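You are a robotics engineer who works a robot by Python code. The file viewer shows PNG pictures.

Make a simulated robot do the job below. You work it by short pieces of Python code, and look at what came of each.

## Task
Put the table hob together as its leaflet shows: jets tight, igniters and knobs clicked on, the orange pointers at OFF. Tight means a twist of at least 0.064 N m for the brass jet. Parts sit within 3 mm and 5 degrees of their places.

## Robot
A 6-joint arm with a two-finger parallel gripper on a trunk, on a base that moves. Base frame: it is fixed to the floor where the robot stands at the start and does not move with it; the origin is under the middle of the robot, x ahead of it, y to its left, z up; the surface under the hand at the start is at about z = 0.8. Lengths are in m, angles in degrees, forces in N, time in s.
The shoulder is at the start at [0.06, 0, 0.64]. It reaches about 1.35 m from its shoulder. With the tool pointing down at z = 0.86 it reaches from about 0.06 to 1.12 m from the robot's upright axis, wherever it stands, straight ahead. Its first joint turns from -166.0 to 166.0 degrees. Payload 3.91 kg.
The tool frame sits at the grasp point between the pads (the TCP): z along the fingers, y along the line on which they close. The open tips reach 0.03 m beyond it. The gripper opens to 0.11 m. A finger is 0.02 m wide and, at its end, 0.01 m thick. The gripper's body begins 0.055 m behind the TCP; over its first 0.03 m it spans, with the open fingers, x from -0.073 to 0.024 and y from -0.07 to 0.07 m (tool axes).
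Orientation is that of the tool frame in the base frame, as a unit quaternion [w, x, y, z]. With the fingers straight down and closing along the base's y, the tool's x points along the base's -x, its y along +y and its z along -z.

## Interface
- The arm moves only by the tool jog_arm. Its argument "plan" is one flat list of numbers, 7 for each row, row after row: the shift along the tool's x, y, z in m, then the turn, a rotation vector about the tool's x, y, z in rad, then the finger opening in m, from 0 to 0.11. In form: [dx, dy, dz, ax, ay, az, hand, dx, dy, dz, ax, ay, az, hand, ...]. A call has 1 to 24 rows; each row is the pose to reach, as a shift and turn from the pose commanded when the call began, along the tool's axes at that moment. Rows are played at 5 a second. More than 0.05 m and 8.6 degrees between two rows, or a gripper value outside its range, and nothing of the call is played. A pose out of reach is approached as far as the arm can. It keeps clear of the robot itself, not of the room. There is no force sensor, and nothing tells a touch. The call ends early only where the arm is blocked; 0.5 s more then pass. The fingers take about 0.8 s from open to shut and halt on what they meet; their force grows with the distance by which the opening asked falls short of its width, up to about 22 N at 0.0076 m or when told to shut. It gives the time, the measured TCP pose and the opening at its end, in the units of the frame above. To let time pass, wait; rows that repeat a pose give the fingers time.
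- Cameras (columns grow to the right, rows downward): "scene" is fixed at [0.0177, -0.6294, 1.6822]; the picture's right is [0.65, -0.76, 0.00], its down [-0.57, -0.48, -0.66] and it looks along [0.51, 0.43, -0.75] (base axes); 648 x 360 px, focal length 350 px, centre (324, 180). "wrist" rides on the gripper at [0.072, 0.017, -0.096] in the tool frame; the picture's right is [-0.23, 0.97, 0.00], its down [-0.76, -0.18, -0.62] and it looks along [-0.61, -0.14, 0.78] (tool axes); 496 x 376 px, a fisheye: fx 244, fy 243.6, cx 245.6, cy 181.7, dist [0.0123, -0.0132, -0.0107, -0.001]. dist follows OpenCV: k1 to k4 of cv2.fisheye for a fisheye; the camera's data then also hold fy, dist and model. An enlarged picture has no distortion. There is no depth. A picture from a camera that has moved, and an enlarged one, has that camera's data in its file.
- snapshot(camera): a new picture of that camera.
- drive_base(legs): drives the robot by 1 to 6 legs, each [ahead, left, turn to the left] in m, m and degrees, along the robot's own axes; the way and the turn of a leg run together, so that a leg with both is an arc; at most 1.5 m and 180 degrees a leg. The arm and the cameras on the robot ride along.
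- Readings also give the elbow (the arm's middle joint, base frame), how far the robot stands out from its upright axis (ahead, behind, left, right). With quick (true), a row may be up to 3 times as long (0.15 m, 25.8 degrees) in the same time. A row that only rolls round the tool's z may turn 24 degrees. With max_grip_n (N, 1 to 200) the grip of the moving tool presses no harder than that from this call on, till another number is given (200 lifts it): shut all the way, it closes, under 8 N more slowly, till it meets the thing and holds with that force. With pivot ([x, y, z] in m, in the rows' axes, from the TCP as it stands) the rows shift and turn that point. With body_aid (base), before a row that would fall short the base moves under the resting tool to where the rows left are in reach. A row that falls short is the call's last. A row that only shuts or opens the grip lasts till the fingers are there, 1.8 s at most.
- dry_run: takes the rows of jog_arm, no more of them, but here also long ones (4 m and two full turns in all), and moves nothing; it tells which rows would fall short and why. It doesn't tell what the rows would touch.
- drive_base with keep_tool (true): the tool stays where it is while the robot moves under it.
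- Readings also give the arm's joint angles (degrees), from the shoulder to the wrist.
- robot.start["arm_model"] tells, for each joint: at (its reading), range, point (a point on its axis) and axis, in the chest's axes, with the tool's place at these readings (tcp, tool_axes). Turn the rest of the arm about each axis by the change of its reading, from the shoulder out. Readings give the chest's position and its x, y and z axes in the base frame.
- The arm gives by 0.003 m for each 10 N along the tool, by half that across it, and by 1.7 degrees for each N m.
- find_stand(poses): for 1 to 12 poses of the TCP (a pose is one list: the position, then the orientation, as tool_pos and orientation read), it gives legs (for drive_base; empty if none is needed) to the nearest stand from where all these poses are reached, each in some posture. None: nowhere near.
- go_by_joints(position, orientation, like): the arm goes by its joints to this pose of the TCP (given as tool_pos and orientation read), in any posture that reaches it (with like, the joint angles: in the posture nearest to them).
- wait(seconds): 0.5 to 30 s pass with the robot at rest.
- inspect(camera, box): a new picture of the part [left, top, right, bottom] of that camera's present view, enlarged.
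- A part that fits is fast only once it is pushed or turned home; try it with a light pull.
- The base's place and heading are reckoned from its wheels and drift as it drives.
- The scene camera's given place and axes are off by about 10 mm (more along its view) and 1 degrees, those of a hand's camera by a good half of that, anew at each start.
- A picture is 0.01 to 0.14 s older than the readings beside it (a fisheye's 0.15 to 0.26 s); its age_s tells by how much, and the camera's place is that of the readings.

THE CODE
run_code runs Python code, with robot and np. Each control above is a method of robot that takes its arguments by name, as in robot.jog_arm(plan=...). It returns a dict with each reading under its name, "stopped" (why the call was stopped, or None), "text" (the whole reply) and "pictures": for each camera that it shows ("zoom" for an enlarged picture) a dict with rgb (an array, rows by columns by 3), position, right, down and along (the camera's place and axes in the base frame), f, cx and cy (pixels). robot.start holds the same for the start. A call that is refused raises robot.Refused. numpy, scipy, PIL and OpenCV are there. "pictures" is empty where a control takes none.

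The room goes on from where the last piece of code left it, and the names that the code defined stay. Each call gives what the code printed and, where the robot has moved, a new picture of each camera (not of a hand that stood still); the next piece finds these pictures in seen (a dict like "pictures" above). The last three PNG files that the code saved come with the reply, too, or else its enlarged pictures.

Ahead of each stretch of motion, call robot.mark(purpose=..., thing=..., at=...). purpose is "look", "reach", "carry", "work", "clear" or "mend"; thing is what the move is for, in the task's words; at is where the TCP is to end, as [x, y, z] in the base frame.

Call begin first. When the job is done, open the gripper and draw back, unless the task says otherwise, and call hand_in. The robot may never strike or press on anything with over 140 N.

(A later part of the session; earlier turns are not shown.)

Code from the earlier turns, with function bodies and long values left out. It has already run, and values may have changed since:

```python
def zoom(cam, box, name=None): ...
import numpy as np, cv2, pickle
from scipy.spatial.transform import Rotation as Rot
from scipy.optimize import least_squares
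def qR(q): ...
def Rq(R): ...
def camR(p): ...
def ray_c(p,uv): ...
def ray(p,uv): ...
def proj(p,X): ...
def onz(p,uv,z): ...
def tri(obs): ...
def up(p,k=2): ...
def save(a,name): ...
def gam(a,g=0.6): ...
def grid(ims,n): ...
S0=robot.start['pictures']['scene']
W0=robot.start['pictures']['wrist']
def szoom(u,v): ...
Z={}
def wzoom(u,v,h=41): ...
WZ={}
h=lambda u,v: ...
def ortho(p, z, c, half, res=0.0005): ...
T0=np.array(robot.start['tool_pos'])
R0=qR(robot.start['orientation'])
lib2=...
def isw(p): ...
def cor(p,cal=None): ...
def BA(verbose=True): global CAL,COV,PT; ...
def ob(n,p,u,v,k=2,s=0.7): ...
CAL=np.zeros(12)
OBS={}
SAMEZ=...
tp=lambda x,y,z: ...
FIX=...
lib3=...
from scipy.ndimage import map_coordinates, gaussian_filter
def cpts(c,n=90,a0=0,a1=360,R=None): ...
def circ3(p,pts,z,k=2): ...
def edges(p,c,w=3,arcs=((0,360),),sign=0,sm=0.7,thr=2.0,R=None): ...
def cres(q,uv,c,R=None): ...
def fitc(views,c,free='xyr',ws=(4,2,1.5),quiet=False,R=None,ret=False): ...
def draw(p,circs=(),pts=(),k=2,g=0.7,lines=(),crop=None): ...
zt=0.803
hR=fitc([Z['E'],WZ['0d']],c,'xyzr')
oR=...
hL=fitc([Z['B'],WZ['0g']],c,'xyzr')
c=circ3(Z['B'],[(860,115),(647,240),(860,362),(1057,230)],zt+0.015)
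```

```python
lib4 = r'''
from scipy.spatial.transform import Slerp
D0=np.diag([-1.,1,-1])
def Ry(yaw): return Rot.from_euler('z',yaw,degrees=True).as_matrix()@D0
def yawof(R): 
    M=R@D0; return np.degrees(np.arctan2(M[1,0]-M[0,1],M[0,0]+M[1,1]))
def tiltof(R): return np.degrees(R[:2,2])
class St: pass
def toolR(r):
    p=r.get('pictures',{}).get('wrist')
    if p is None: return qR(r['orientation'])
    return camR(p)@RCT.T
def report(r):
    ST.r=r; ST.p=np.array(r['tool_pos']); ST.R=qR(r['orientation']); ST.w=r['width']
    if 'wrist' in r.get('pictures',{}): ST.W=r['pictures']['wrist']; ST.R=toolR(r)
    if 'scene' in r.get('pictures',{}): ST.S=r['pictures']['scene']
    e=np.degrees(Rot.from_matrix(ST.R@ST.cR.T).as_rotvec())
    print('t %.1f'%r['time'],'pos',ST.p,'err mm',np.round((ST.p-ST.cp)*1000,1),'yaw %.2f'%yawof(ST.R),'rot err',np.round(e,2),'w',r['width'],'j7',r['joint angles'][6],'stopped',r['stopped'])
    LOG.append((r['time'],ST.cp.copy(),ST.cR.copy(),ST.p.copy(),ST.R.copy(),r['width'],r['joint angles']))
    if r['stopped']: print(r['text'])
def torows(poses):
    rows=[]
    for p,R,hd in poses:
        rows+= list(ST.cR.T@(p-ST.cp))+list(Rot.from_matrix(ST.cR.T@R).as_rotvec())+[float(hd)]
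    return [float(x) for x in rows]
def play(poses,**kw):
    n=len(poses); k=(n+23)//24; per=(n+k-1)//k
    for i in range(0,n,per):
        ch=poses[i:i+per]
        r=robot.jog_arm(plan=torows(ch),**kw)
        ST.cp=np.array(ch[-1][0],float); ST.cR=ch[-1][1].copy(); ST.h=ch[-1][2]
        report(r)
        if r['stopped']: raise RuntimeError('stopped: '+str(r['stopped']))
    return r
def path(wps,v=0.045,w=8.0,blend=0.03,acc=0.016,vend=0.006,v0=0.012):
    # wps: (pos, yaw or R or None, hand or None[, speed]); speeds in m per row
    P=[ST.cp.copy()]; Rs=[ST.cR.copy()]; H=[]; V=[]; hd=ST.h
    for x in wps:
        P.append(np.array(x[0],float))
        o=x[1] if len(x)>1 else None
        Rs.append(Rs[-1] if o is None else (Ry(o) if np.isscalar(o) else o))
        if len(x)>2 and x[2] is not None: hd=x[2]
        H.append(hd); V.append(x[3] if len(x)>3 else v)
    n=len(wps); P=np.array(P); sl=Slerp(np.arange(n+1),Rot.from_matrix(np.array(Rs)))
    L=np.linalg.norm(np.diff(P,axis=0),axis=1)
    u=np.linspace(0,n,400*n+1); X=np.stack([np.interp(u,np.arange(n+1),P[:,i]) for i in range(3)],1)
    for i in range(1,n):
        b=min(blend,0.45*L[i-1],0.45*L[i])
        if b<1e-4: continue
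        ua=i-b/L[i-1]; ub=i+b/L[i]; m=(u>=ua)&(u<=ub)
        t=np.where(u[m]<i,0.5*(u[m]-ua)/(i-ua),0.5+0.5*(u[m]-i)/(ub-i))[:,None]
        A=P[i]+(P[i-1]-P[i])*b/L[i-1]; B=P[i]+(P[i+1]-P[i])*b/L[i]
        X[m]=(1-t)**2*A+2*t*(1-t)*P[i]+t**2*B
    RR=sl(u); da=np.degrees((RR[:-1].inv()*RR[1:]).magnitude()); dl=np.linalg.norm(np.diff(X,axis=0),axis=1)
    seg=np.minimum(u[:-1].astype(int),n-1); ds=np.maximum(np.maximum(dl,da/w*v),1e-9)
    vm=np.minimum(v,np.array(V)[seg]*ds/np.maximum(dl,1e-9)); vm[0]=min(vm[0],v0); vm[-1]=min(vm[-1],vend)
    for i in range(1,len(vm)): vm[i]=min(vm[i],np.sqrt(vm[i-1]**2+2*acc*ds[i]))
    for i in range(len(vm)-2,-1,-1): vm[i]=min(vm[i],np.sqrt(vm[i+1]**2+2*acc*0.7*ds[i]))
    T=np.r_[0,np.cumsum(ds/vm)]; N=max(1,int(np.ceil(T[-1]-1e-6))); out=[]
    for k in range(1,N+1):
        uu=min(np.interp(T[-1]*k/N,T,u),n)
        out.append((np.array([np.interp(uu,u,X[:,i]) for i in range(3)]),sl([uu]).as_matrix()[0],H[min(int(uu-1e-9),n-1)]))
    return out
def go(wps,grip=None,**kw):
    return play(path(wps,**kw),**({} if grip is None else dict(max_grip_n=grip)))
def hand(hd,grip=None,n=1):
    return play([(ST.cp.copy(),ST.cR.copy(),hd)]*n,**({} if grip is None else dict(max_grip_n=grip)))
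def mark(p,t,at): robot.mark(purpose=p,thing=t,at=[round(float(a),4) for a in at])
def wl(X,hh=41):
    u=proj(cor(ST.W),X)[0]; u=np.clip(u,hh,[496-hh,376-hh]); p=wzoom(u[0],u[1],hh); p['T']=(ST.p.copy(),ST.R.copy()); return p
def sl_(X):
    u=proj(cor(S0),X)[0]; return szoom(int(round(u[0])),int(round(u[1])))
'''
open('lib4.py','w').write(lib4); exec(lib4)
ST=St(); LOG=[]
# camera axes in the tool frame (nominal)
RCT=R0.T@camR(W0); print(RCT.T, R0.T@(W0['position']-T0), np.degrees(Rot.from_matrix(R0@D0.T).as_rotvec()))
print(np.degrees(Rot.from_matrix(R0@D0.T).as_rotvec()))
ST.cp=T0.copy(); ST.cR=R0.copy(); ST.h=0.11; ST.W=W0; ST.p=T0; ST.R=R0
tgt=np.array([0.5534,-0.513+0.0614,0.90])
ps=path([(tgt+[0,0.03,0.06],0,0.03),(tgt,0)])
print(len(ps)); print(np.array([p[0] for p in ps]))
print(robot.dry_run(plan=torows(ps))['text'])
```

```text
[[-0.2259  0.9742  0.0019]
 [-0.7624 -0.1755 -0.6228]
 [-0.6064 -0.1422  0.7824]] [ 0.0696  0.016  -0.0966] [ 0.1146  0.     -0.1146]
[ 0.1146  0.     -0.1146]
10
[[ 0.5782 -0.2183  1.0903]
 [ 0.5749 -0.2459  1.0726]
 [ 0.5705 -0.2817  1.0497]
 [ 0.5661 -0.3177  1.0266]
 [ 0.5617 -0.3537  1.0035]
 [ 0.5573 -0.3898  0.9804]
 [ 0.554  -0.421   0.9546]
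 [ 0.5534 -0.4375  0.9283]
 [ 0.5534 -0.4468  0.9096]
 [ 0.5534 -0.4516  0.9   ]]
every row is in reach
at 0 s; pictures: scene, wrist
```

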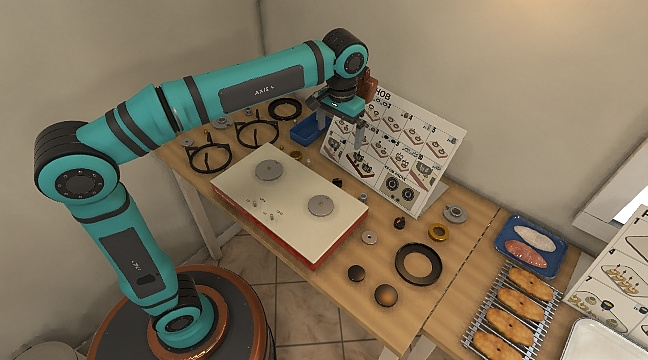

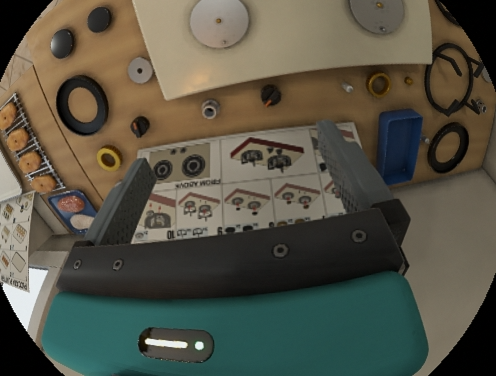

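```python
tgt=np.array([0.5534,-0.513+0.0614,0.885])
mark('reach','small drip ring',[tgt[0],tgt[1],0.837])
r=go([(tgt+[0,0.0,0.06],0,0.024),(tgt,0)],blend=0.05)
print(r['text'])
print(qR(r['orientation']).T@(ST.W['position']-ST.p), (qR(r['orientation']).T@camR(ST.W)).T)
```

```text
t 3.6 pos [ 0.5535 -0.4525  0.8877] err mm [ 0.1 -0.9  2.7] yaw -0.11 rot err [ 0.11 -0.11 -0.11] w 0.0245 j7 -42.5 stopped None
time: 3.6
tool_pos: [0.5535, -0.4525, 0.8877]
orientation: [0.001, 0.001, 1.0, 0.001]
width: 0.0245
joint angles: [42.5, 8.3, 0.0, 99.8, 0.2, 71.8, -42.5]
elbow: [0.1581, -0.0894, 1.22]
joints allow a turn about the tool's z of: [210.0, -130.0]
robot x, y, heading: [-0.001, 0.0023, 0.1]
stands out: [0.674, 0.305, 0.305, 0.519]
chest position: [0.0618, -0.0014, 0.6392]
chest axes: [[1.0, 0.0, -0.0029], [0.0, 1.0, 0.0018], [0.0029, -0.0018, 1.0]]
[ 0.0429  0.266  -0.3087] [[-0.2259  0.9742  0.0024]
 [-0.7637 -0.1755 -0.6213]
 [-0.6048 -0.1422  0.7836]]
at 4 s; pictures: scene, wrist
```

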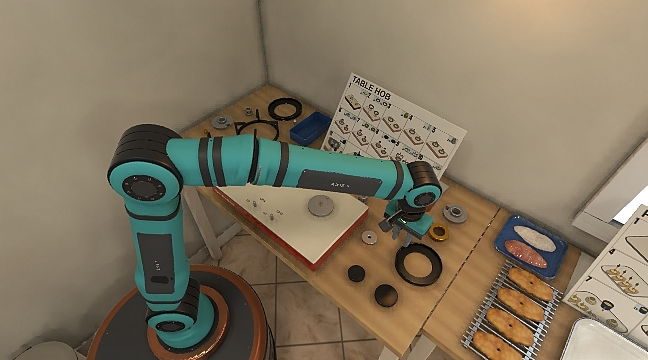

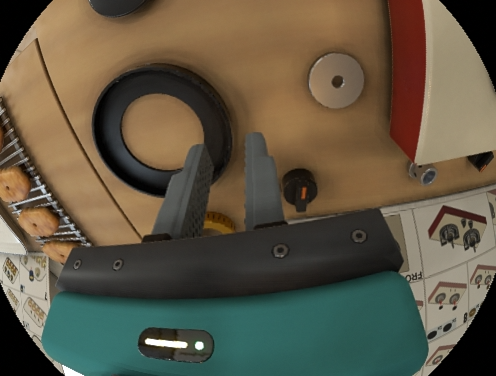

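```python
print(r.keys(), r['pictures'].keys())
r2=robot.snapshot(camera='wrist'); print(r2['text'], r2.keys()); W1=r2['pictures']['wrist']
print({a:b for a,b in W1.items() if a!='rgb'}); print({a:b for a,b in seen['wrist'].items() if a!='rgb'})
Rt=camR(W1)@RCT.T
print(Rt.T@(W1['position']-ST.p), np.degrees(Rot.from_matrix(Rt@D0.T).as_rotvec()))
a=zoom('scene',[325,68,433,128]); save(gam(up(a),.8),'a.png')
b=zoom('scene',[315,100,423,160]); save(gam(up(b),.8),'b.png')
Z['A2']=szoom(228,118); save(gam(up(Z['A2']),.7),'c.png')
```

```text
dict_keys(['stopped', 'text', 'time', 'tool_pos', 'orientation', 'width', 'joint angles', 'elbow', "joints allow a turn about the tool's z of", 'robot x, y, heading', 'stands out', 'chest position', 'chest axes', 'pictures']) dict_keys([])
taken dict_keys(['stopped', 'text', 'taken', 'pictures'])
{'position': array([ 0.482 , -0.4358,  0.9823]), 'right': array([0.2276, 0.9737, 0.0024]), 'down': array([ 0.7604, -0.1793,  0.6242]), 'along': array([ 0.6084, -0.1402, -0.7812]), 'f': 244.0, 'cx': 245.6, 'cy': 181.7, 'fy': 243.6, 'dist': array([ 0.0123, -0.0132, -0.0107, -0.001 ]), 'model': 'fisheye', 'age_s': 0.22}
{'position': array([ 0.482 , -0.4358,  0.9823]), 'right': array([0.2276, 0.9737, 0.0024]), 'down': array([ 0.7604, -0.1793,  0.6242]), 'along': array([ 0.6084, -0.1402, -0.7812]), 'f': 244.0, 'cx': 245.6, 'cy': 181.7, 'fy': 243.6, 'dist': array([ 0.0123, -0.0132, -0.0107, -0.001 ]), 'model': 'fisheye', 'age_s': 0.22}
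[ 0.0713  0.0169 -0.0947] [ 0.221  -0.1588 -0.1022]
at 4 s; pictures: a.png, b.png, c.png
```

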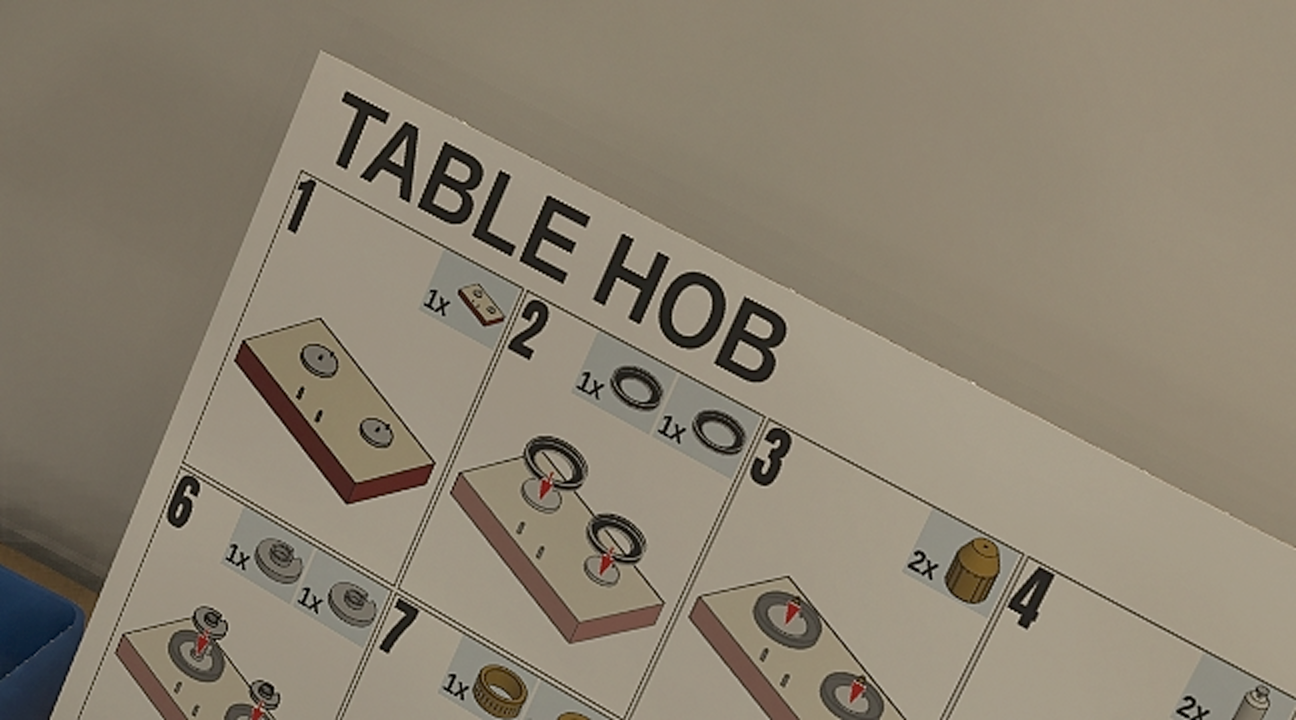

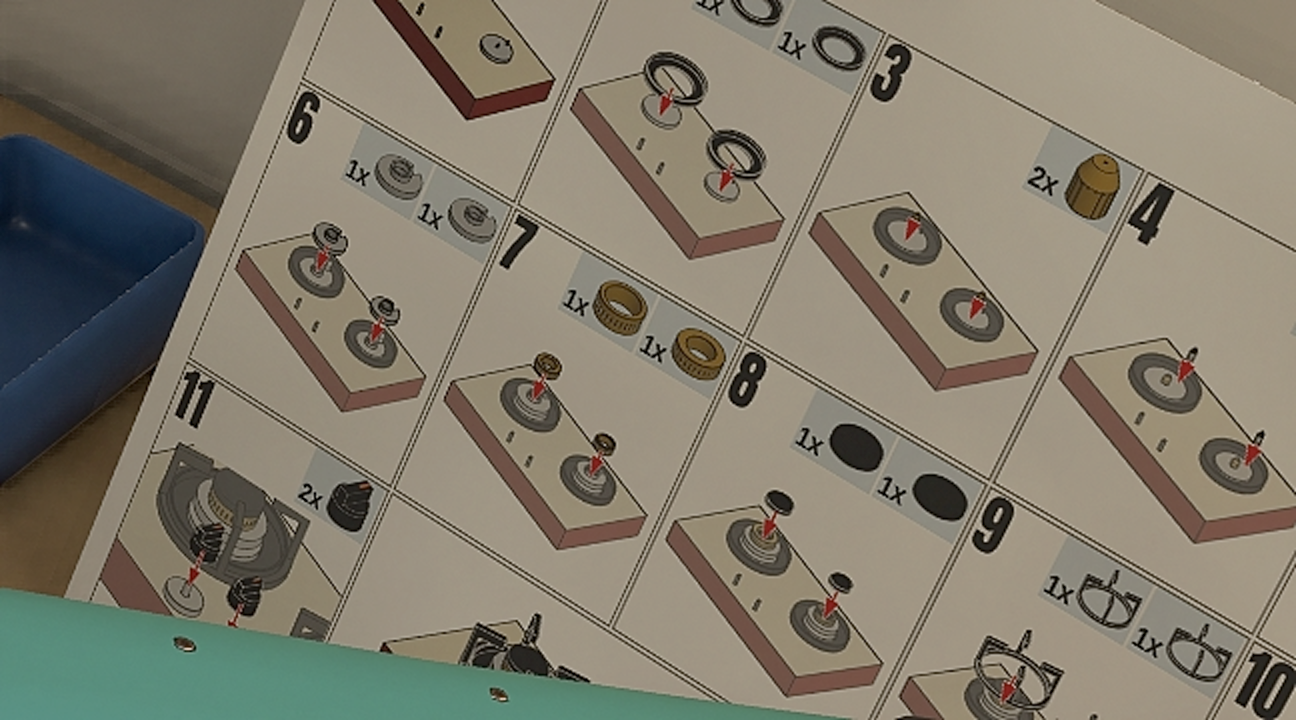

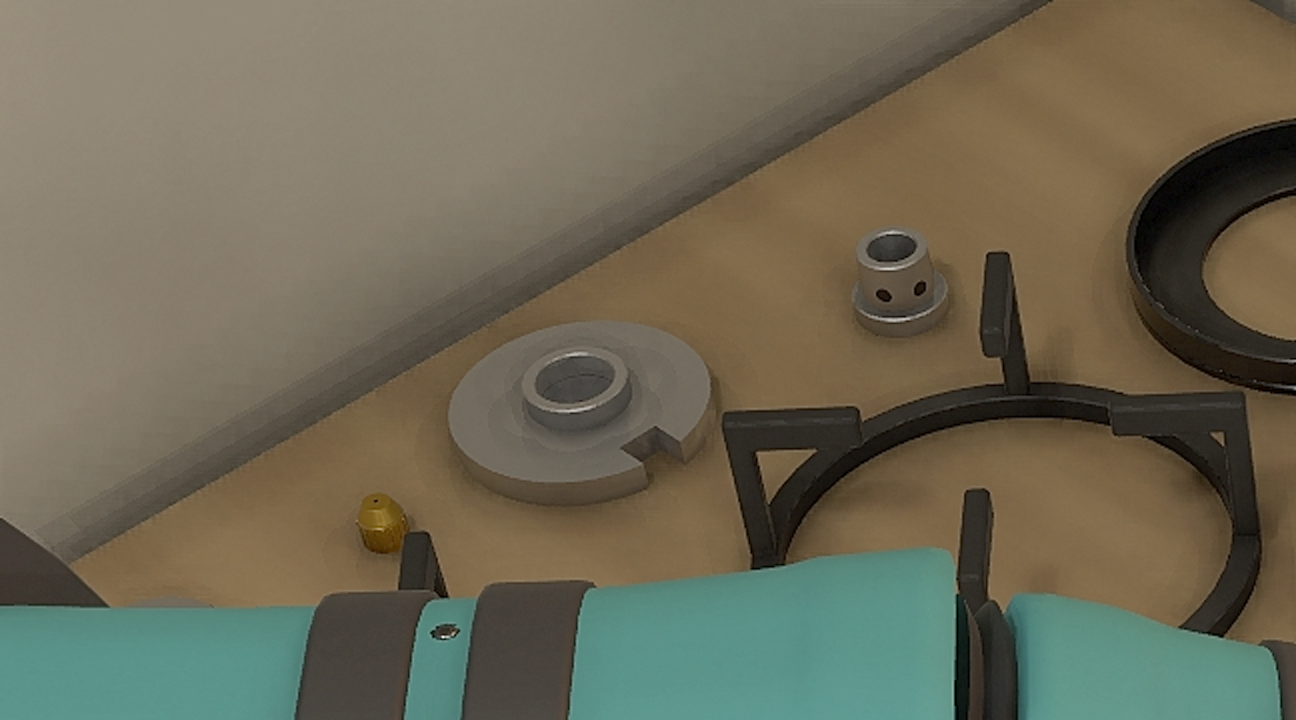

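```python
ST.W=W1
WZ['1d']=wzoom(336,80); WZ['1k']=wzoom(300,187); WZ['1t']=wzoom(440,170); WZ['1f']=wzoom(228,160); WZ['1r']=wzoom(163,128,78); WZ['1c']=wzoom(120,41)
Z['g1']=szoom(408,232)
P=[PT[k] for k in ('discR','knobA','tubeR','knobB')]
save(grid([draw(WZ[k],[hR,oR],P,k=1.3) for k in ('1d','1k','1t','1f')],2),'a.png')
save(draw(WZ['1r'],[hR,oR]),'b.png'); save(draw(Z['g1']),'c.png')
for k,n in (('1d','discR'),('1k','knobA'),('1t','tubeR'),('1t','knobB')): print(n,proj(cor(WZ[k]),PT[n])*1.3)
```

```text
discR [[318.3268 397.3392]]
knobA [[368.1939 388.128 ]]
tubeR [[188.707  376.0535]]
knobB [[648.2747 324.4872]]
at 4 s; pictures: a.png, b.png, c.png
```

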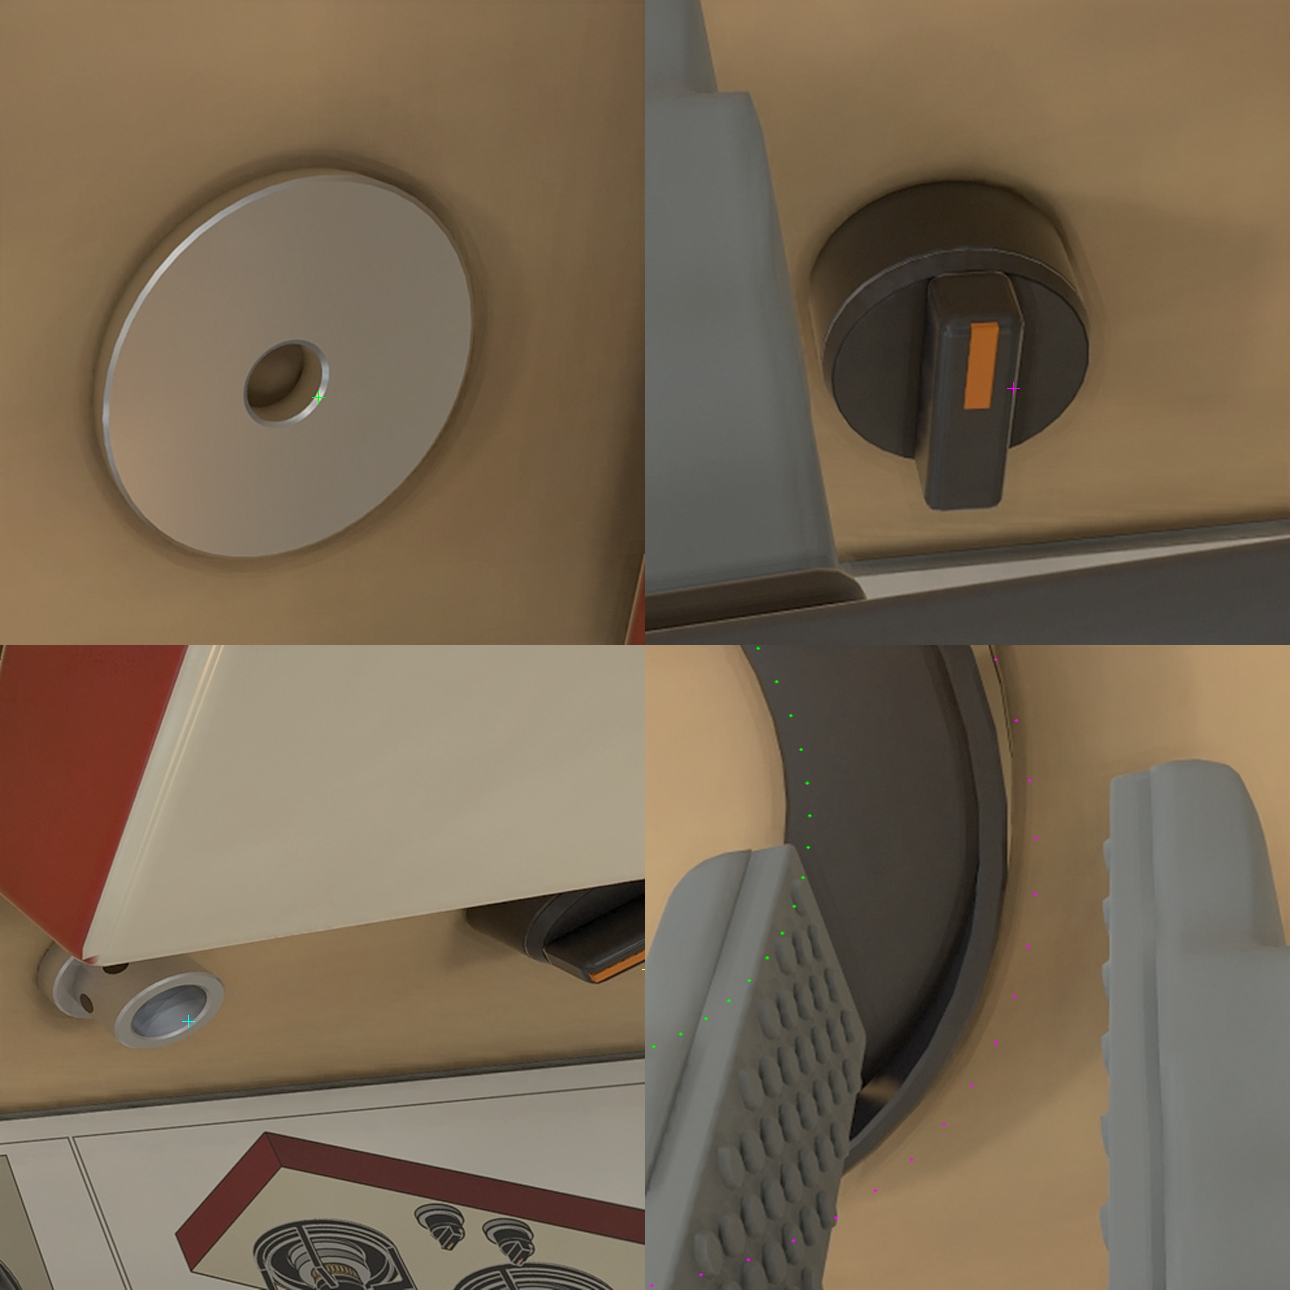

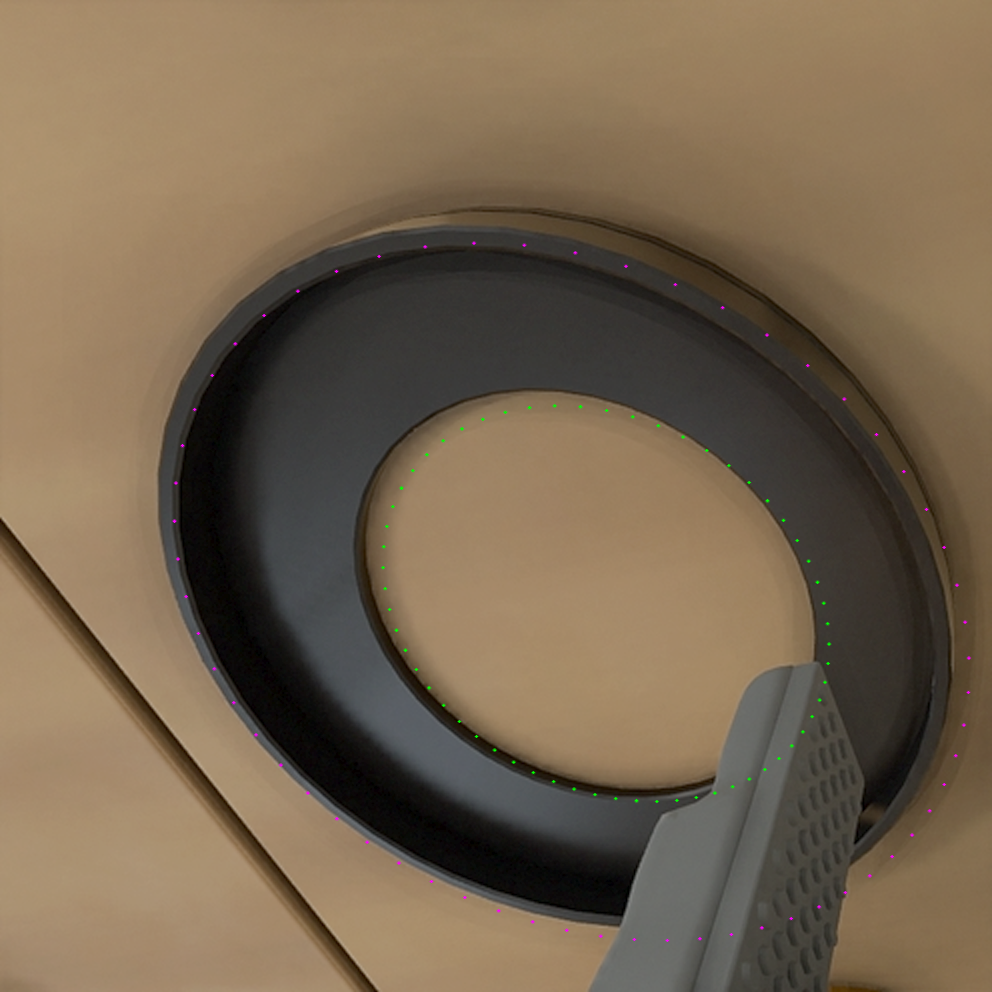

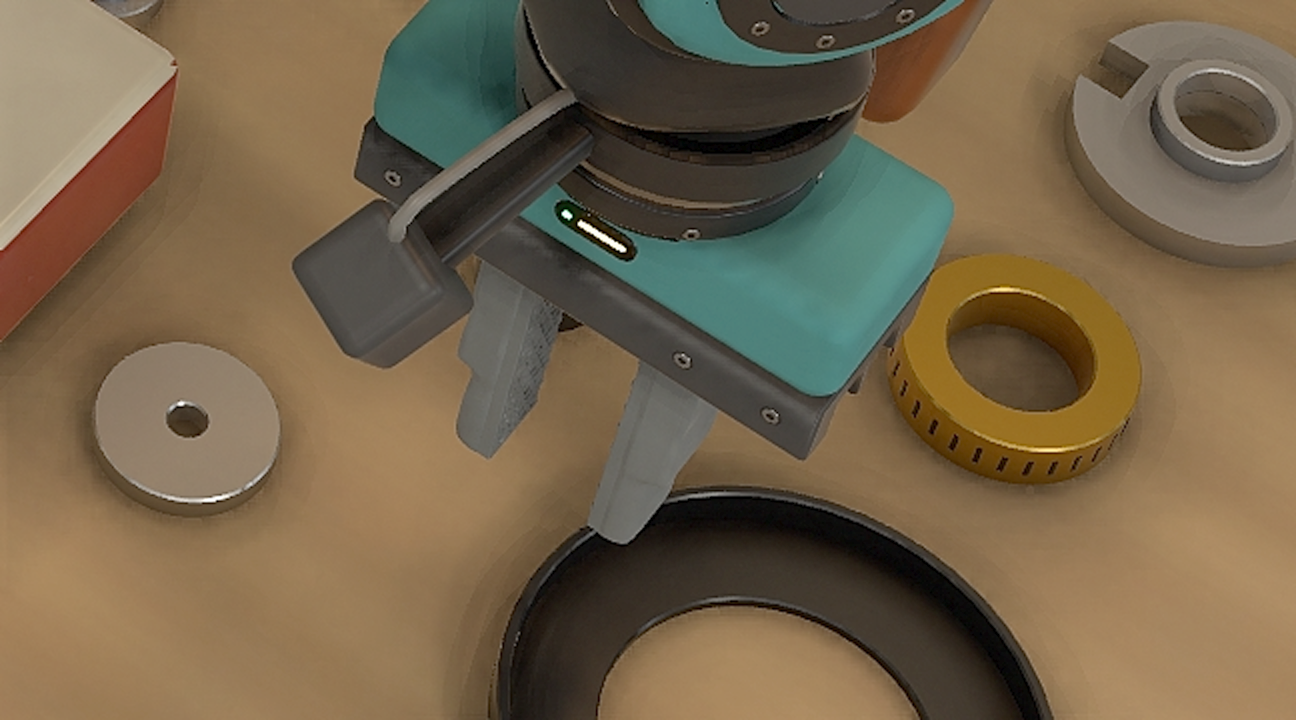

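```python
lib5 = r'''
TN=np.array([0.072,0.017,-0.096])
_r=np.array([0.2278,0.9737,0.]);_d=np.array([0.7621,-0.1783,0.6225]);_a=np.array([0.6061,-0.1418,-0.7826])
def key(p): return tuple(np.round(np.r_[p['position'],p['along']],4))
def rv(v): return Rot.from_rotvec(v).as_matrix()
def toolpose(p,D=None):
    # pose of the tool for a wrist picture: from the camera's data, plus this stop's own correction
    R=camR(p)@RCT.T; T=np.array(p['position'])-R@TN
    d=(DP if D is None else D).get(key(p))
    if d is not None: R=rv(d[:3])@R; T=T+d[3:]
    return T,R
def cor(p,cal=None,D=None):
    if p.get('corrected'): return p
    cal=CAL if cal is None else cal
    q=dict(p); q['corrected']=True
    if isw(p):
        T,R=toolpose(p,D); R2=R@RCT@rv(cal[6:9]); q['position']=T+R@(TN+cal[9:12])
    else:
        R=camR(p); q['position']=np.array(p['position'])+R@cal[3:6]; R2=R@rv(cal[:3])
    q['right'],q['down'],q['along']=R2.T
    return q
def tob(n,p,w,u,v,k=2,s=0.7,off=(0,0,0)): TOBS.setdefault(n,[]).append((p,w,np.array([u/k,v/k]),s,np.array(off,float)))
def BA(verbose=1,sp=0.0007,sr=0.1):
    global CAL,PT,COV,DP,TP
    names=[n for n in OBS if len(OBS[n])>=2]; tn=list(TP); cn=list(CE)
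    keys=[]
    for p in [o[0] for n in names for o in OBS[n]]+[o[1] for n in tn for o in TOBS[n]]+[o[0] for n in cn for o in CE[n]]:
        if isw(p) and key(p) not in keys: keys.append(key(p))
    x0=np.concatenate([CAL]+[DP.get(k,np.zeros(6)) for k in keys]+[PT[n] if n in PT else tri([(cor(p),uv) for p,uv,s in OBS[n]])[0] for n in names]+[TP[n] for n in tn]+[CI[n] for n in cn])
    i1=12+6*len(keys); i2=i1+3*len(names); i3=i2+3*len(tn)
    sig=np.r_[[np.radians(1)]*3,0.01,0.01,0.015,[np.radians(0.6)]*3,0.006,0.006,0.006]; sk=np.r_[[np.radians(sr)]*3,[sp]*3]
    def unp(x):
        return ({k:x[12+6*i:18+6*i] for i,k in enumerate(keys)},{n:x[i1+3*i:i1+3*i+3] for i,n in enumerate(names)},
          {n:x[i2+3*i:i2+3*i+3] for i,n in enumerate(tn)},{n:x[i3+4*i:i3+4*i+4] for i,n in enumerate(cn)})
    def res(x,lab=None):
        D,P,Q,Cc=unp(x); r=[x[:12]/sig]+[D[k]/sk for k in keys]; cache={}
        def C(p):
            k=key(p)
            if k not in cache: cache[k]=cor(p,x[:12],D)
            q=dict(p); q.update({a:cache[k][a] for a in('position','right','down','along')}); return q
        def add(n,p,X,uv,s):
            q=C(p); d=np.linalg.norm(X-q['position']); e=proj(q,X)[0]-uv
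            r.append(e/np.hypot(s,0.00008/d*p['f']))
            if lab is not None: lab.append((n,'w%d'%keys.index(key(p)) if isw(p) else 's',np.round(e,1),np.round(e/p['f']*d*1000,2)))
        for n in names:
            for p,uv,s in OBS[n]: add(n,p,P[n],uv,s)
        for n in tn:
            for p,w,uv,s,off in TOBS[n]:
                T,R=toolpose(w,D); add(n,p,T+R@(Q[n]+off),uv,s)
        for n in cn:
            for p,uv,s in CE[n]:
                q=C(p); e=cres(q,uv,Cc[n]); d=np.linalg.norm(q['position']-Cc[n][:3])
                r.append(e/np.hypot(s*d/p['f'],0.00008)*np.sqrt(min(1,6/len(uv))))
                if lab is not None: lab.append((n,'w%d'%keys.index(key(p)) if isw(p) else 's',np.round(e.std()/d*p['f'],1),np.round(np.array([e.mean(),e.std()])*1000,2)))
        A={**P,**Q,**Cc}
        r.append(np.array(CONS(A)))
        return np.concatenate(r)
    so=least_squares(res,x0,x_scale=1e-3,loss='soft_l1',f_scale=2,max_nfev=25)
    CAL=so.x[:12]; D,P,Q,Cc=unp(so.x); DP.update(D); PT.update(P); TP.update(Q); CI.update(Cc)
    COV=np.linalg.inv(so.jac.T@so.jac); sd=np.sqrt(np.diag(COV)); sD,sP,sQ,sC=unp(sd)
    print('cost %.1f'%so.cost,'n',len(so.fun))
    print('scene rot',np.degrees(CAL[:3]),'t',CAL[3:6]*1000); print('wrist rot',np.degrees(CAL[6:9]),'+-',np.degrees(sd[6:9]),'t',CAL[9:]*1000,'+-',sd[9:12]*1000)
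    for i,k in enumerate(keys): print('pose',i,np.round(np.degrees(D[k][:3]),2),np.round(D[k][3:]*1000,2))
    if verbose:
        for V,S in((P,sP),(Q,sQ),(Cc,sC)):
            for n in V: print(n,V[n],np.round(S[n]*1000,1))
    lab=[]; res(so.x,lab)
    for l in lab:
        if verbose==2 or np.abs(l[3]).max()>0.5: print(*l)
'''
open('lib5.py','w').write(lib5); exec(lib5)
RCT=D0.T@camR(W0)
# remove the unknown start yaw later; the start pose is taken as straight down
DP={}; TOBS={}; CE={}; CI={}; CAL[6:]=0; CAL[9:12]=[0.003,-0.005,-0.008]
WZ['1s1']=wzoom(320,243); WZ['1s2']=wzoom(98,265)
save(grid([draw(WZ[k],k=1.3) for k in ('1s1','1s2')],2),'a.png')
print(RCT.T)
```

```text
[[-0.2278  0.9737 -0.    ]
 [-0.7621 -0.1783 -0.6225]
 [-0.6061 -0.1418  0.7826]]
at 4 s; pictures: a.png
```

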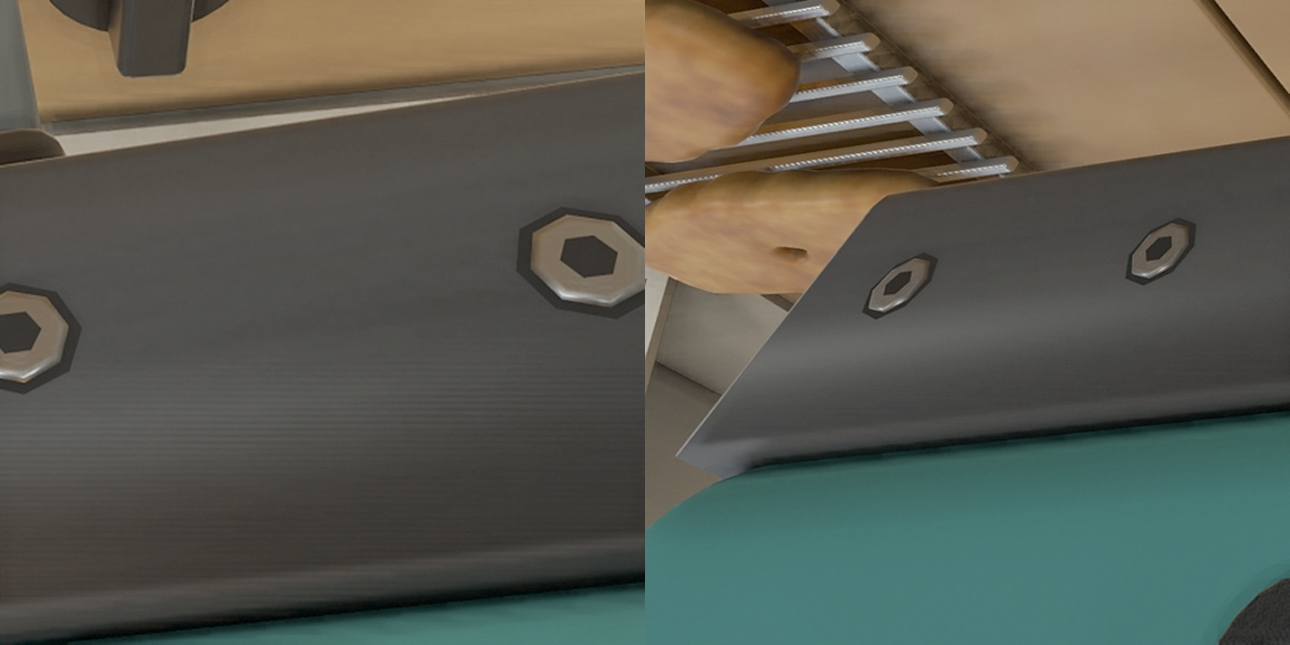

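```python
ob('discR',WZ['1d'],287,383,1.3); ob('knobA',WZ['1k'],981-645,365,1.3); ob('tubeR',WZ['1t'],170,1010-645,1.3); ob('knobB',WZ['1t'],617,965-645,1.3,s=2)
TOBS={}
TP={'s+1':np.array([.02,.03,-.065]),'s+2':np.array([.02,.055,-.065]),'s-1':np.array([.02,-.03,-.065]),'s-2':np.array([.02,-.055,-.065]),
    'f+n':np.array([.01,0,.03]),'f+f':np.array([-.01,0,.03]),'f-n':np.array([.01,0,.03]),'f-f':np.array([-.01,0,.03])}
tob('s+1',WZ['1s1'],W1,16,332,1.3); tob('s+2',WZ['1s1'],W1,588,256,1.3); tob('s-1',WZ['1s2'],W1,1159-645,249,1.3); tob('s-2',WZ['1s2'],W1,898-645,285,1.3)
tob('s+1',Z['g0'],W0,426,197); tob('s-1',Z['g0'],W0,622,298); tob('s-2',Z['g0'],W0,705,342)
tob('s+2',Z['g1'],W1,393,177); tob('s-1',Z['g1'],W1,682,360); tob('s-2',Z['g1'],W1,770,415)
o=lambda s,w:(0,s*w/2,0)
tob('f-n',WZ['0f1'],W0,390,137,1.3,2,o(-1,.11)); tob('f-f',WZ['0f1'],W0,479,288,1.3,2,o(-1,.11)); tob('f+n',WZ['0f2'],W0,810-645,152,1.3,2,o(1,.11)); tob('f+f',WZ['0f2'],W0,818-645,350,1.3,5,o(1,.11))
tob('f-n',WZ['1f'],W1,148,199,1.3,2,o(-1,.024)); tob('f-f',WZ['1f'],W1,220,390,1.3,2,o(-1,.024)); tob('f+n',WZ['1f'],W1,466,130,1.3,2,o(1,.024))
tob('f+n',Z['g0'],W0,356,459,2,1,o(1,.11)); tob('f+f',Z['g0'],W0,411,420,2,1,o(1,.11)); tob('f-n',Z['g0'],W0,755,682,2,1,o(-1,.11))
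tob('f+n',Z['g1'],W1,488,458,2,1,o(1,.024)); tob('f-n',Z['g1'],W1,588,526,2,1,o(-1,.024))
SAMEZ=[('studR','studL',0.0002),('pinR','pinL',0.0002),('ign1','ign2',0.0002),('tubeR','tubeL',0.0002),('knobA','knobB',0.0002),('lfR','lfL',0.0005),('jet1','jet2',0.0002),('discR','discL',0.0002),('seatR','seatL',0.0002)]
def CONS(A):
    r=[(A[a][2]-A[b][2])/s for a,b,s in SAMEZ if a in A and b in A]
    for a,b in (('studR','seatR'),('studL','seatL')):
        if a in A and b in A: r+=list((A[a][:2]-A[b][:2])/0.0001)
    for n in ('s+2','s-1','s-2'): r+=[(A[n][0]-A['s+1'][0])/1e-4,(A[n][2]-A['s+1'][2])/1e-4]
    r+=[(A['s+1'][1]+A['s-1'][1])/1e-4,(A['s+2'][1]+A['s-2'][1])/1e-4]
    for n in ('f+n','f+f','f-n','f-f'): r+=[(A[n][2]-0.03)/0.0007,(abs(A[n][0])-0.01)/0.001,A[n][1]/0.001]
    for a,b in (('f+n','f-n'),('f+f','f-f')): r+=[(A[a][0]-A[b][0])/1e-4,(A[a][1]+A[b][1])/1e-4,(A[a][2]-A[b][2])/1e-4]
    r+=[(A['f-n'][0]+A['f-f'][0])/2e-4,(A['f-n'][1]-A['f-f'][1])/2e-4,(A['f-n'][2]-A['f-f'][2])/2e-4]
    return r
BA(2)
```

```text
cost 42.5 n 167
scene rot [ 0.4468  0.2018 -0.1682] t [-4.3552 -3.034  14.3611]
wrist rot [ 0.2117  0.0763 -0.1942] +- [0.2929 0.0935 0.0971] t [ 2.577  10.853  -4.2089] +- [0.7521 0.2106 0.7196]
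pose 0 [0.04 0.1  0.06] [-1.68  0.47 -1.44]
pose 1 [-0.05  0.01  0.  ] [-0.45  3.59  1.  ]
studR [ 0.5001 -0.2088  0.8782] [0.9 0.8 1.3]
pinR [ 0.5303 -0.2094  0.8775] [0.9 0.8 1.3]
studL [0.5023 0.0091 0.8782] [1.2 1.3 1.3]
pinL [0.5387 0.0088 0.8775] [1.3 1.3 1.3]
jet1 [0.644  0.1005 0.8175] [1.9 2.1 2.3]
ign1 [ 0.6411 -0.0332  0.8341] [1.5 1.3 1.9]
discR [ 0.5368 -0.3628  0.8112] [0.9 1.1 1.4]
knobA [ 0.6241 -0.4025  0.8304] [1.  1.2 1.3]
knobB [ 0.6433 -0.1705  0.8303] [1.2 0.9 1.3]
tubeR [ 0.6374 -0.2666  0.8289] [1.1 0.9 1.3]
ign2 [0.7689 0.15   0.8341] [2.5 2.3 2. ]
tubeL [0.705  0.344  0.8289] [2.2 2.7 1.3]
lfR [ 0.6807 -0.4339  0.8083] [1.2 1.4 1.5]
lfL [ 0.7146 -0.0194  0.8084] [1.7 1.3 1.6]
s+1 [ 0.0235  0.0251 -0.0642] [0.6 0.1 0.6]
s+2 [ 0.0234  0.0457 -0.0643] [0.6 0.2 0.6]
s-1 [ 0.0235 -0.0251 -0.0642] [0.6 0.1 0.6]
s-2 [ 0.0235 -0.0457 -0.0642] [0.6 0.2 0.6]
f+n [0.0096 0.0009 0.0295] [0.2 0.2 0.4]
f+f [-0.0097  0.0007  0.0296] [0.2 0.2 0.4]
f-n [ 0.0096 -0.0008  0.0295] [0.2 0.2 0.4]
f-f [-0.0097 -0.0008  0.0296] [0.2 0.2 0.4]
studR s [ 0.3 -0.3] [ 0.17 -0.13]
studR w0 [ 0.1 -0.2] [ 0.03 -0.08]
pinR s [0.3 0.1] [0.15 0.07]
pinR w0 [ 0.2 -0.1] [ 0.08 -0.05]
studL s [-0.1  0.3] [-0.08  0.14]
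studL w0 [0.1 0.1] [0.05 0.08]
pinL s [ 0.2 -0.3] [ 0.1  -0.17]
pinL w0 [-0.  -0.2] [-0.02 -0.12]
jet1 s [0.5 0.3] [0.29 0.16]
jet1 w0 [ 0.3 -0.1] [ 0.16 -0.04]
ign1 s [-0.3 -0.1] [-0.17 -0.08]
ign1 w0 [-0.1  0.1] [-0.07  0.03]
discR w0 [-0.1  0.1] [-0.04  0.06]
discR s [-0.8 -1.1] [-0.39 -0.52]
discR w1 [-0.4 -0.2] [-0.07 -0.03]
knobA w0 [ 0.7 -0.6] [ 0.34 -0.26]
knobA s [-0.4 -0.7] [-0.19 -0.36]
knobA w1 [-0.7 -0. ] [-0.11 -0.  ]
knobB w0 [-0.1  0. ] [-0.04  0.01]
knobB s [ 1.2 -0.5] [ 0.67 -0.29]
knobB w1 [ 3.4 -3.8] [ 1.85 -2.09]
tubeR w0 [-0.1 -0.4] [-0.03 -0.14]
tubeR s [-0.5 -0.5] [-0.28 -0.24]
tubeR w1 [-0.2  0.5] [-0.11  0.22]
ign2 w0 [0.4 0.1] [0.39 0.15]
ign2 s [0.2 0.5] [0.15 0.32]
tubeL w0 [-0.  -0.1] [-0.04 -0.09]
tubeL s [0.2 0.3] [0.17 0.18]
lfR s [-0.6  0.2] [-0.32  0.09]
lfR w0 [-0.2  0.4] [-0.11  0.19]
lfL s [-0. -0.] [-0.01 -0.  ]
lfL w0 [ 0. -0.] [ 0.   -0.01]
s+1 w1 [-0.4 -0.2] [-0.02 -0.01]
s+1 s [-0.9 -0.3] [-0.36 -0.11]
s+2 w1 [-0.1 -0.2] [-0.01 -0.01]
s+2 s [-0.6  0.5] [-0.25  0.2 ]
s-1 w1 [0.3 0.6] [0.03 0.06]
s-1 s [-0.3 -0. ] [-0.1  -0.02]
s-1 s [0.5 0.5] [0.21 0.22]
s-2 w1 [0.3 0.2] [0.04 0.03]
s-2 s [ 0.2 -0.5] [ 0.08 -0.21]
s-2 s [0.8 0.8] [0.35 0.34]
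f+n w0 [ 0.3 -2.1] [ 0.04 -0.25]
f+n w1 [-1.7  2.6] [-0.18  0.26]
f+n s [-1.5  0.8] [-0.66  0.38]
f+n s [1.4 1.3] [0.67 0.6 ]
f+f w0 [-0.8 -9.8] [-0.11 -1.27]
f+f s [-0.7 -0.6] [-0.34 -0.29]
f-n w0 [-0.3  0.4] [-0.04  0.05]
f-n w1 [ 0.3 -0.3] [ 0.03 -0.03]
f-n s [0.9 1.1] [0.37 0.47]
f-n s [ 0.2 -0.8] [ 0.1  -0.37]
f-f w0 [-0.7 -1.6] [-0.11 -0.24]
f-f w1 [2.2 2. ] [0.25 0.22]
at 4 s; pictures: none, as the robot has not moved
```

```python
TOBS0={k:list(v) for k,v in TOBS.items()}
for n in ('f+n','f+f','f-n','f-f'):
    TOBS[n]=[(p,w,uv,s*(4 if abs(off[1])>0.05 and isw(p) else 2 if abs(off[1])>0.05 else 1),off) for p,w,uv,s,off in TOBS0[n]]
OBS['knobB']=OBS['knobB'][:2]
BA(2)
```

```text
cost 14.2 n 165
scene rot [ 0.3039  0.1334 -0.1736] t [-2.3194 -4.9096  2.972 ]
wrist rot [ 0.4849  0.0373 -0.3231] +- [0.2633 0.105  0.1116] t [ 2.3077 10.9877 -4.9449] +- [0.7232 0.219  0.8273]
pose 0 [ 0.11 -0.    0.06] [-0.2   0.07 -0.15]
pose 1 [-0.08  0.02 -0.07] [ 0.19 -0.09  0.14]
studR [ 0.5006 -0.2095  0.876 ] [0.9 0.7 1.2]
pinR [ 0.5311 -0.21    0.8753] [0.9 0.7 1.1]
studL [0.5025 0.0111 0.8761] [1.3 1.3 1.2]
pinL [0.5394 0.0109 0.8753] [1.3 1.3 1.1]
jet1 [0.6458 0.104  0.8141] [2.  2.1 2.2]
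ign1 [ 0.643  -0.0315  0.8309] [1.6 1.4 1.8]
discR [ 0.5378 -0.3655  0.8078] [1.  0.6 1.2]
knobA [ 0.6264 -0.4058  0.8272] [1.  0.7 1.1]
knobB [ 0.6453 -0.1704  0.8272] [1.2 0.8 1.1]
tubeR [ 0.6398 -0.268   0.8253] [1.  0.7 1.1]
ign2 [0.772  0.154  0.8309] [2.5 2.3 1.8]
tubeL [0.7074 0.351  0.8254] [2.4 2.6 1.1]
lfR [ 0.6837 -0.4373  0.8045] [1.1 0.8 1.3]
lfL [ 0.7175 -0.0174  0.8045] [1.7 1.3 1.3]
s+1 [ 0.0231  0.0253 -0.0645] [0.6 0.1 0.7]
s+2 [ 0.0231  0.046  -0.0645] [0.6 0.2 0.7]
s-1 [ 0.0231 -0.0253 -0.0645] [0.6 0.1 0.7]
s-2 [ 0.0231 -0.046  -0.0645] [0.6 0.2 0.7]
f+n [0.0096 0.0011 0.03  ] [0.2 0.2 0.4]
f+f [-0.0096  0.001   0.03  ] [0.2 0.2 0.4]
f-n [ 0.0096 -0.001   0.03  ] [0.2 0.2 0.4]
f-f [-0.0096 -0.001   0.03  ] [0.2 0.2 0.4]
studR s [ 0.5 -0.2] [ 0.26 -0.1 ]
studR w0 [ 0.1 -0.2] [ 0.03 -0.08]
pinR s [0.4 0.2] [0.22 0.11]
pinR w0 [ 0.2 -0.1] [ 0.09 -0.05]
studL s [-0.1  0.2] [-0.05  0.11]
studL w0 [0.  0.1] [0.03 0.06]
pinL s [ 0.2 -0.4] [ 0.13 -0.21]
pinL w0 [-0.1 -0.2] [-0.04 -0.14]
jet1 s [0.3 0.2] [0.16 0.12]
jet1 w0 [ 0.2 -0. ] [ 0.11 -0.  ]
ign1 s [-0.4 -0.1] [-0.21 -0.04]
ign1 w0 [-0.2  0.1] [-0.1   0.07]
discR w0 [-0.   0.2] [-0.02  0.1 ]
discR s [-0.7 -0.6] [-0.35 -0.28]
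discR w1 [-0.3 -0.1] [-0.06 -0.02]
knobA w0 [ 0.1 -0.2] [ 0.05 -0.09]
knobA s [ 0.  -0.3] [ 0.01 -0.13]
knobA w1 [-0.1  0. ] [-0.02  0.  ]
knobB w0 [ 0.1 -0.4] [ 0.03 -0.14]
knobB s [ 0.8 -0.5] [ 0.45 -0.25]
tubeR w0 [-0.1 -0.1] [-0.02 -0.03]
tubeR s [-0.3 -0. ] [-0.17 -0.01]
tubeR w1 [-0.1  0.2] [-0.04  0.11]
ign2 w0 [0.3 0.2] [0.3  0.22]
ign2 s [0.1 0.4] [0.08 0.23]
tubeL w0 [-0.1 -0. ] [-0.19 -0.02]
tubeL s [-0.2 -0.1] [-0.15 -0.08]
lfR s [-0.7  0.6] [-0.36  0.31]
lfR w0 [-0.1  0.7] [-0.03  0.31]
lfL s [-0.2  0.1] [-0.1   0.06]
lfL w0 [-0.   0.1] [-0.01  0.04]
s+1 w1 [-0.1  0.1] [-0.    0.01]
s+1 s [-0.2 -0. ] [-0.09 -0.01]
s+2 w1 [ 0.2 -0. ] [ 0.01 -0.  ]
s+2 s [-0.   0.4] [-0.    0.18]
s-1 w1 [0.1 0.3] [0.01 0.03]
s-1 s [-0.2  0.1] [-0.08  0.05]
s-1 s [0.1 0.1] [0.05 0.02]
s-2 w1 [ 0.1 -0.2] [ 0.01 -0.02]
s-2 s [ 0.  -0.4] [ 0.01 -0.16]
s-2 s [0.2 0.2] [0.07 0.09]
f+n w0 [-0.5 -2.3] [-0.06 -0.28]
f+n w1 [-0.1  1.1] [-0.01  0.11]
f+n s [-0.9  0.5] [-0.41  0.23]
f+n s [1. 1.] [0.47 0.46]
f+f w0 [ -1.3 -10.5] [-0.17 -1.38]
f+f s [-0.6 -0.9] [-0.27 -0.42]
f-n w0 [ 0.8 -1.3] [ 0.12 -0.18]
f-n w1 [-0.6 -1.2] [-0.07 -0.13]
f-n s [-0.3  0.3] [-0.14  0.12]
f-n s [ 0.  -0.9] [ 0.   -0.42]
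f-f w0 [-0.7 -3.5] [-0.11 -0.52]
f-f w1 [0.5 0.5] [0.06 0.06]
at 4 s; pictures: none, as the robot has not moved
```

```python
def far(p,c,half=70,near=False):
    o=cor(p)['position']; a=np.degrees(np.arctan2(c[1]-o[1],c[0]-o[0]))+(180 if near else 0)
    return ((a-half,a+half),)
V=[Z['E'],WZ['0d'],WZ['1r']]
c=circ3(WZ['1r'],[(530,390),(700,440),(800,580),(430,415)],0.805)
print('hole top (near arcs)'); ht=fitc([(p,dict(arcs=far(p,c,80,True),sign=-1)) for p in V],c,'xyzr')
print('rim outer (far arcs)'); c=circ3(WZ['1r'],[(158,500),(250,740),(450,890),(270,275)],0.815); ro=fitc([(p,dict(arcs=far(p,c,80),sign=1)) for p in V],c,'xyzr')
print('base outer (near arcs)'); c=circ3(WZ['1r'],[(500,207),(700,255),(850,385),(930,520)],0.803); bo=fitc([(p,dict(arcs=far(p,c,60,True),sign=1)) for p in V],[ro[0],ro[1],0.803,ro[3]],'zr')
c=circ3(WZ['1r'],[(500,250),(700,310),(850,450),(300,292)],ro[2]); print('rim inner',c)
save(draw(WZ['1r'],[ht,ro,bo,c]),'a.png'); save(draw(Z['E'],[ht,ro,bo]),'b.png')
# table seam
for p,uvs in ((Z['E'],[(1170,715),(1290,535)]),(WZ['0d'],[(20,265),(620,975)]),(WZ['1r'],[(10,535),(360,980)])):
    print([onz(cor(p),np.array(uvs)/2,z)[:,:2].ravel() for z in (0.80,0.803)])
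```

```text
hole top (near arcs)
[ 0.5548 -0.5189  0.8025  0.0391] n 155 med px 0.16 inl 0.96
rim outer (far arcs)
[ 0.5542 -0.519   0.8143  0.0639] n 122 med px 0.24 inl 0.93
base outer (near arcs)
[ 0.5542 -0.519   0.8011  0.0643] n 100 med px 0.27 inl 0.85
rim inner [ 0.5513 -0.5176  0.8143  0.0582]
[array([ 0.5251, -0.6129,  0.5812, -0.6137]), array([ 0.5234, -0.613 ,  0.5793, -0.6137])]
[array([ 0.4489, -0.6102,  0.665 , -0.6138]), array([ 0.4494, -0.6069,  0.6639, -0.6105])]
[array([ 0.5187, -0.6112,  0.6284, -0.6134]), array([ 0.5181, -0.6082,  0.626 , -0.6104])]
at 4 s; pictures: a.png, b.png
```

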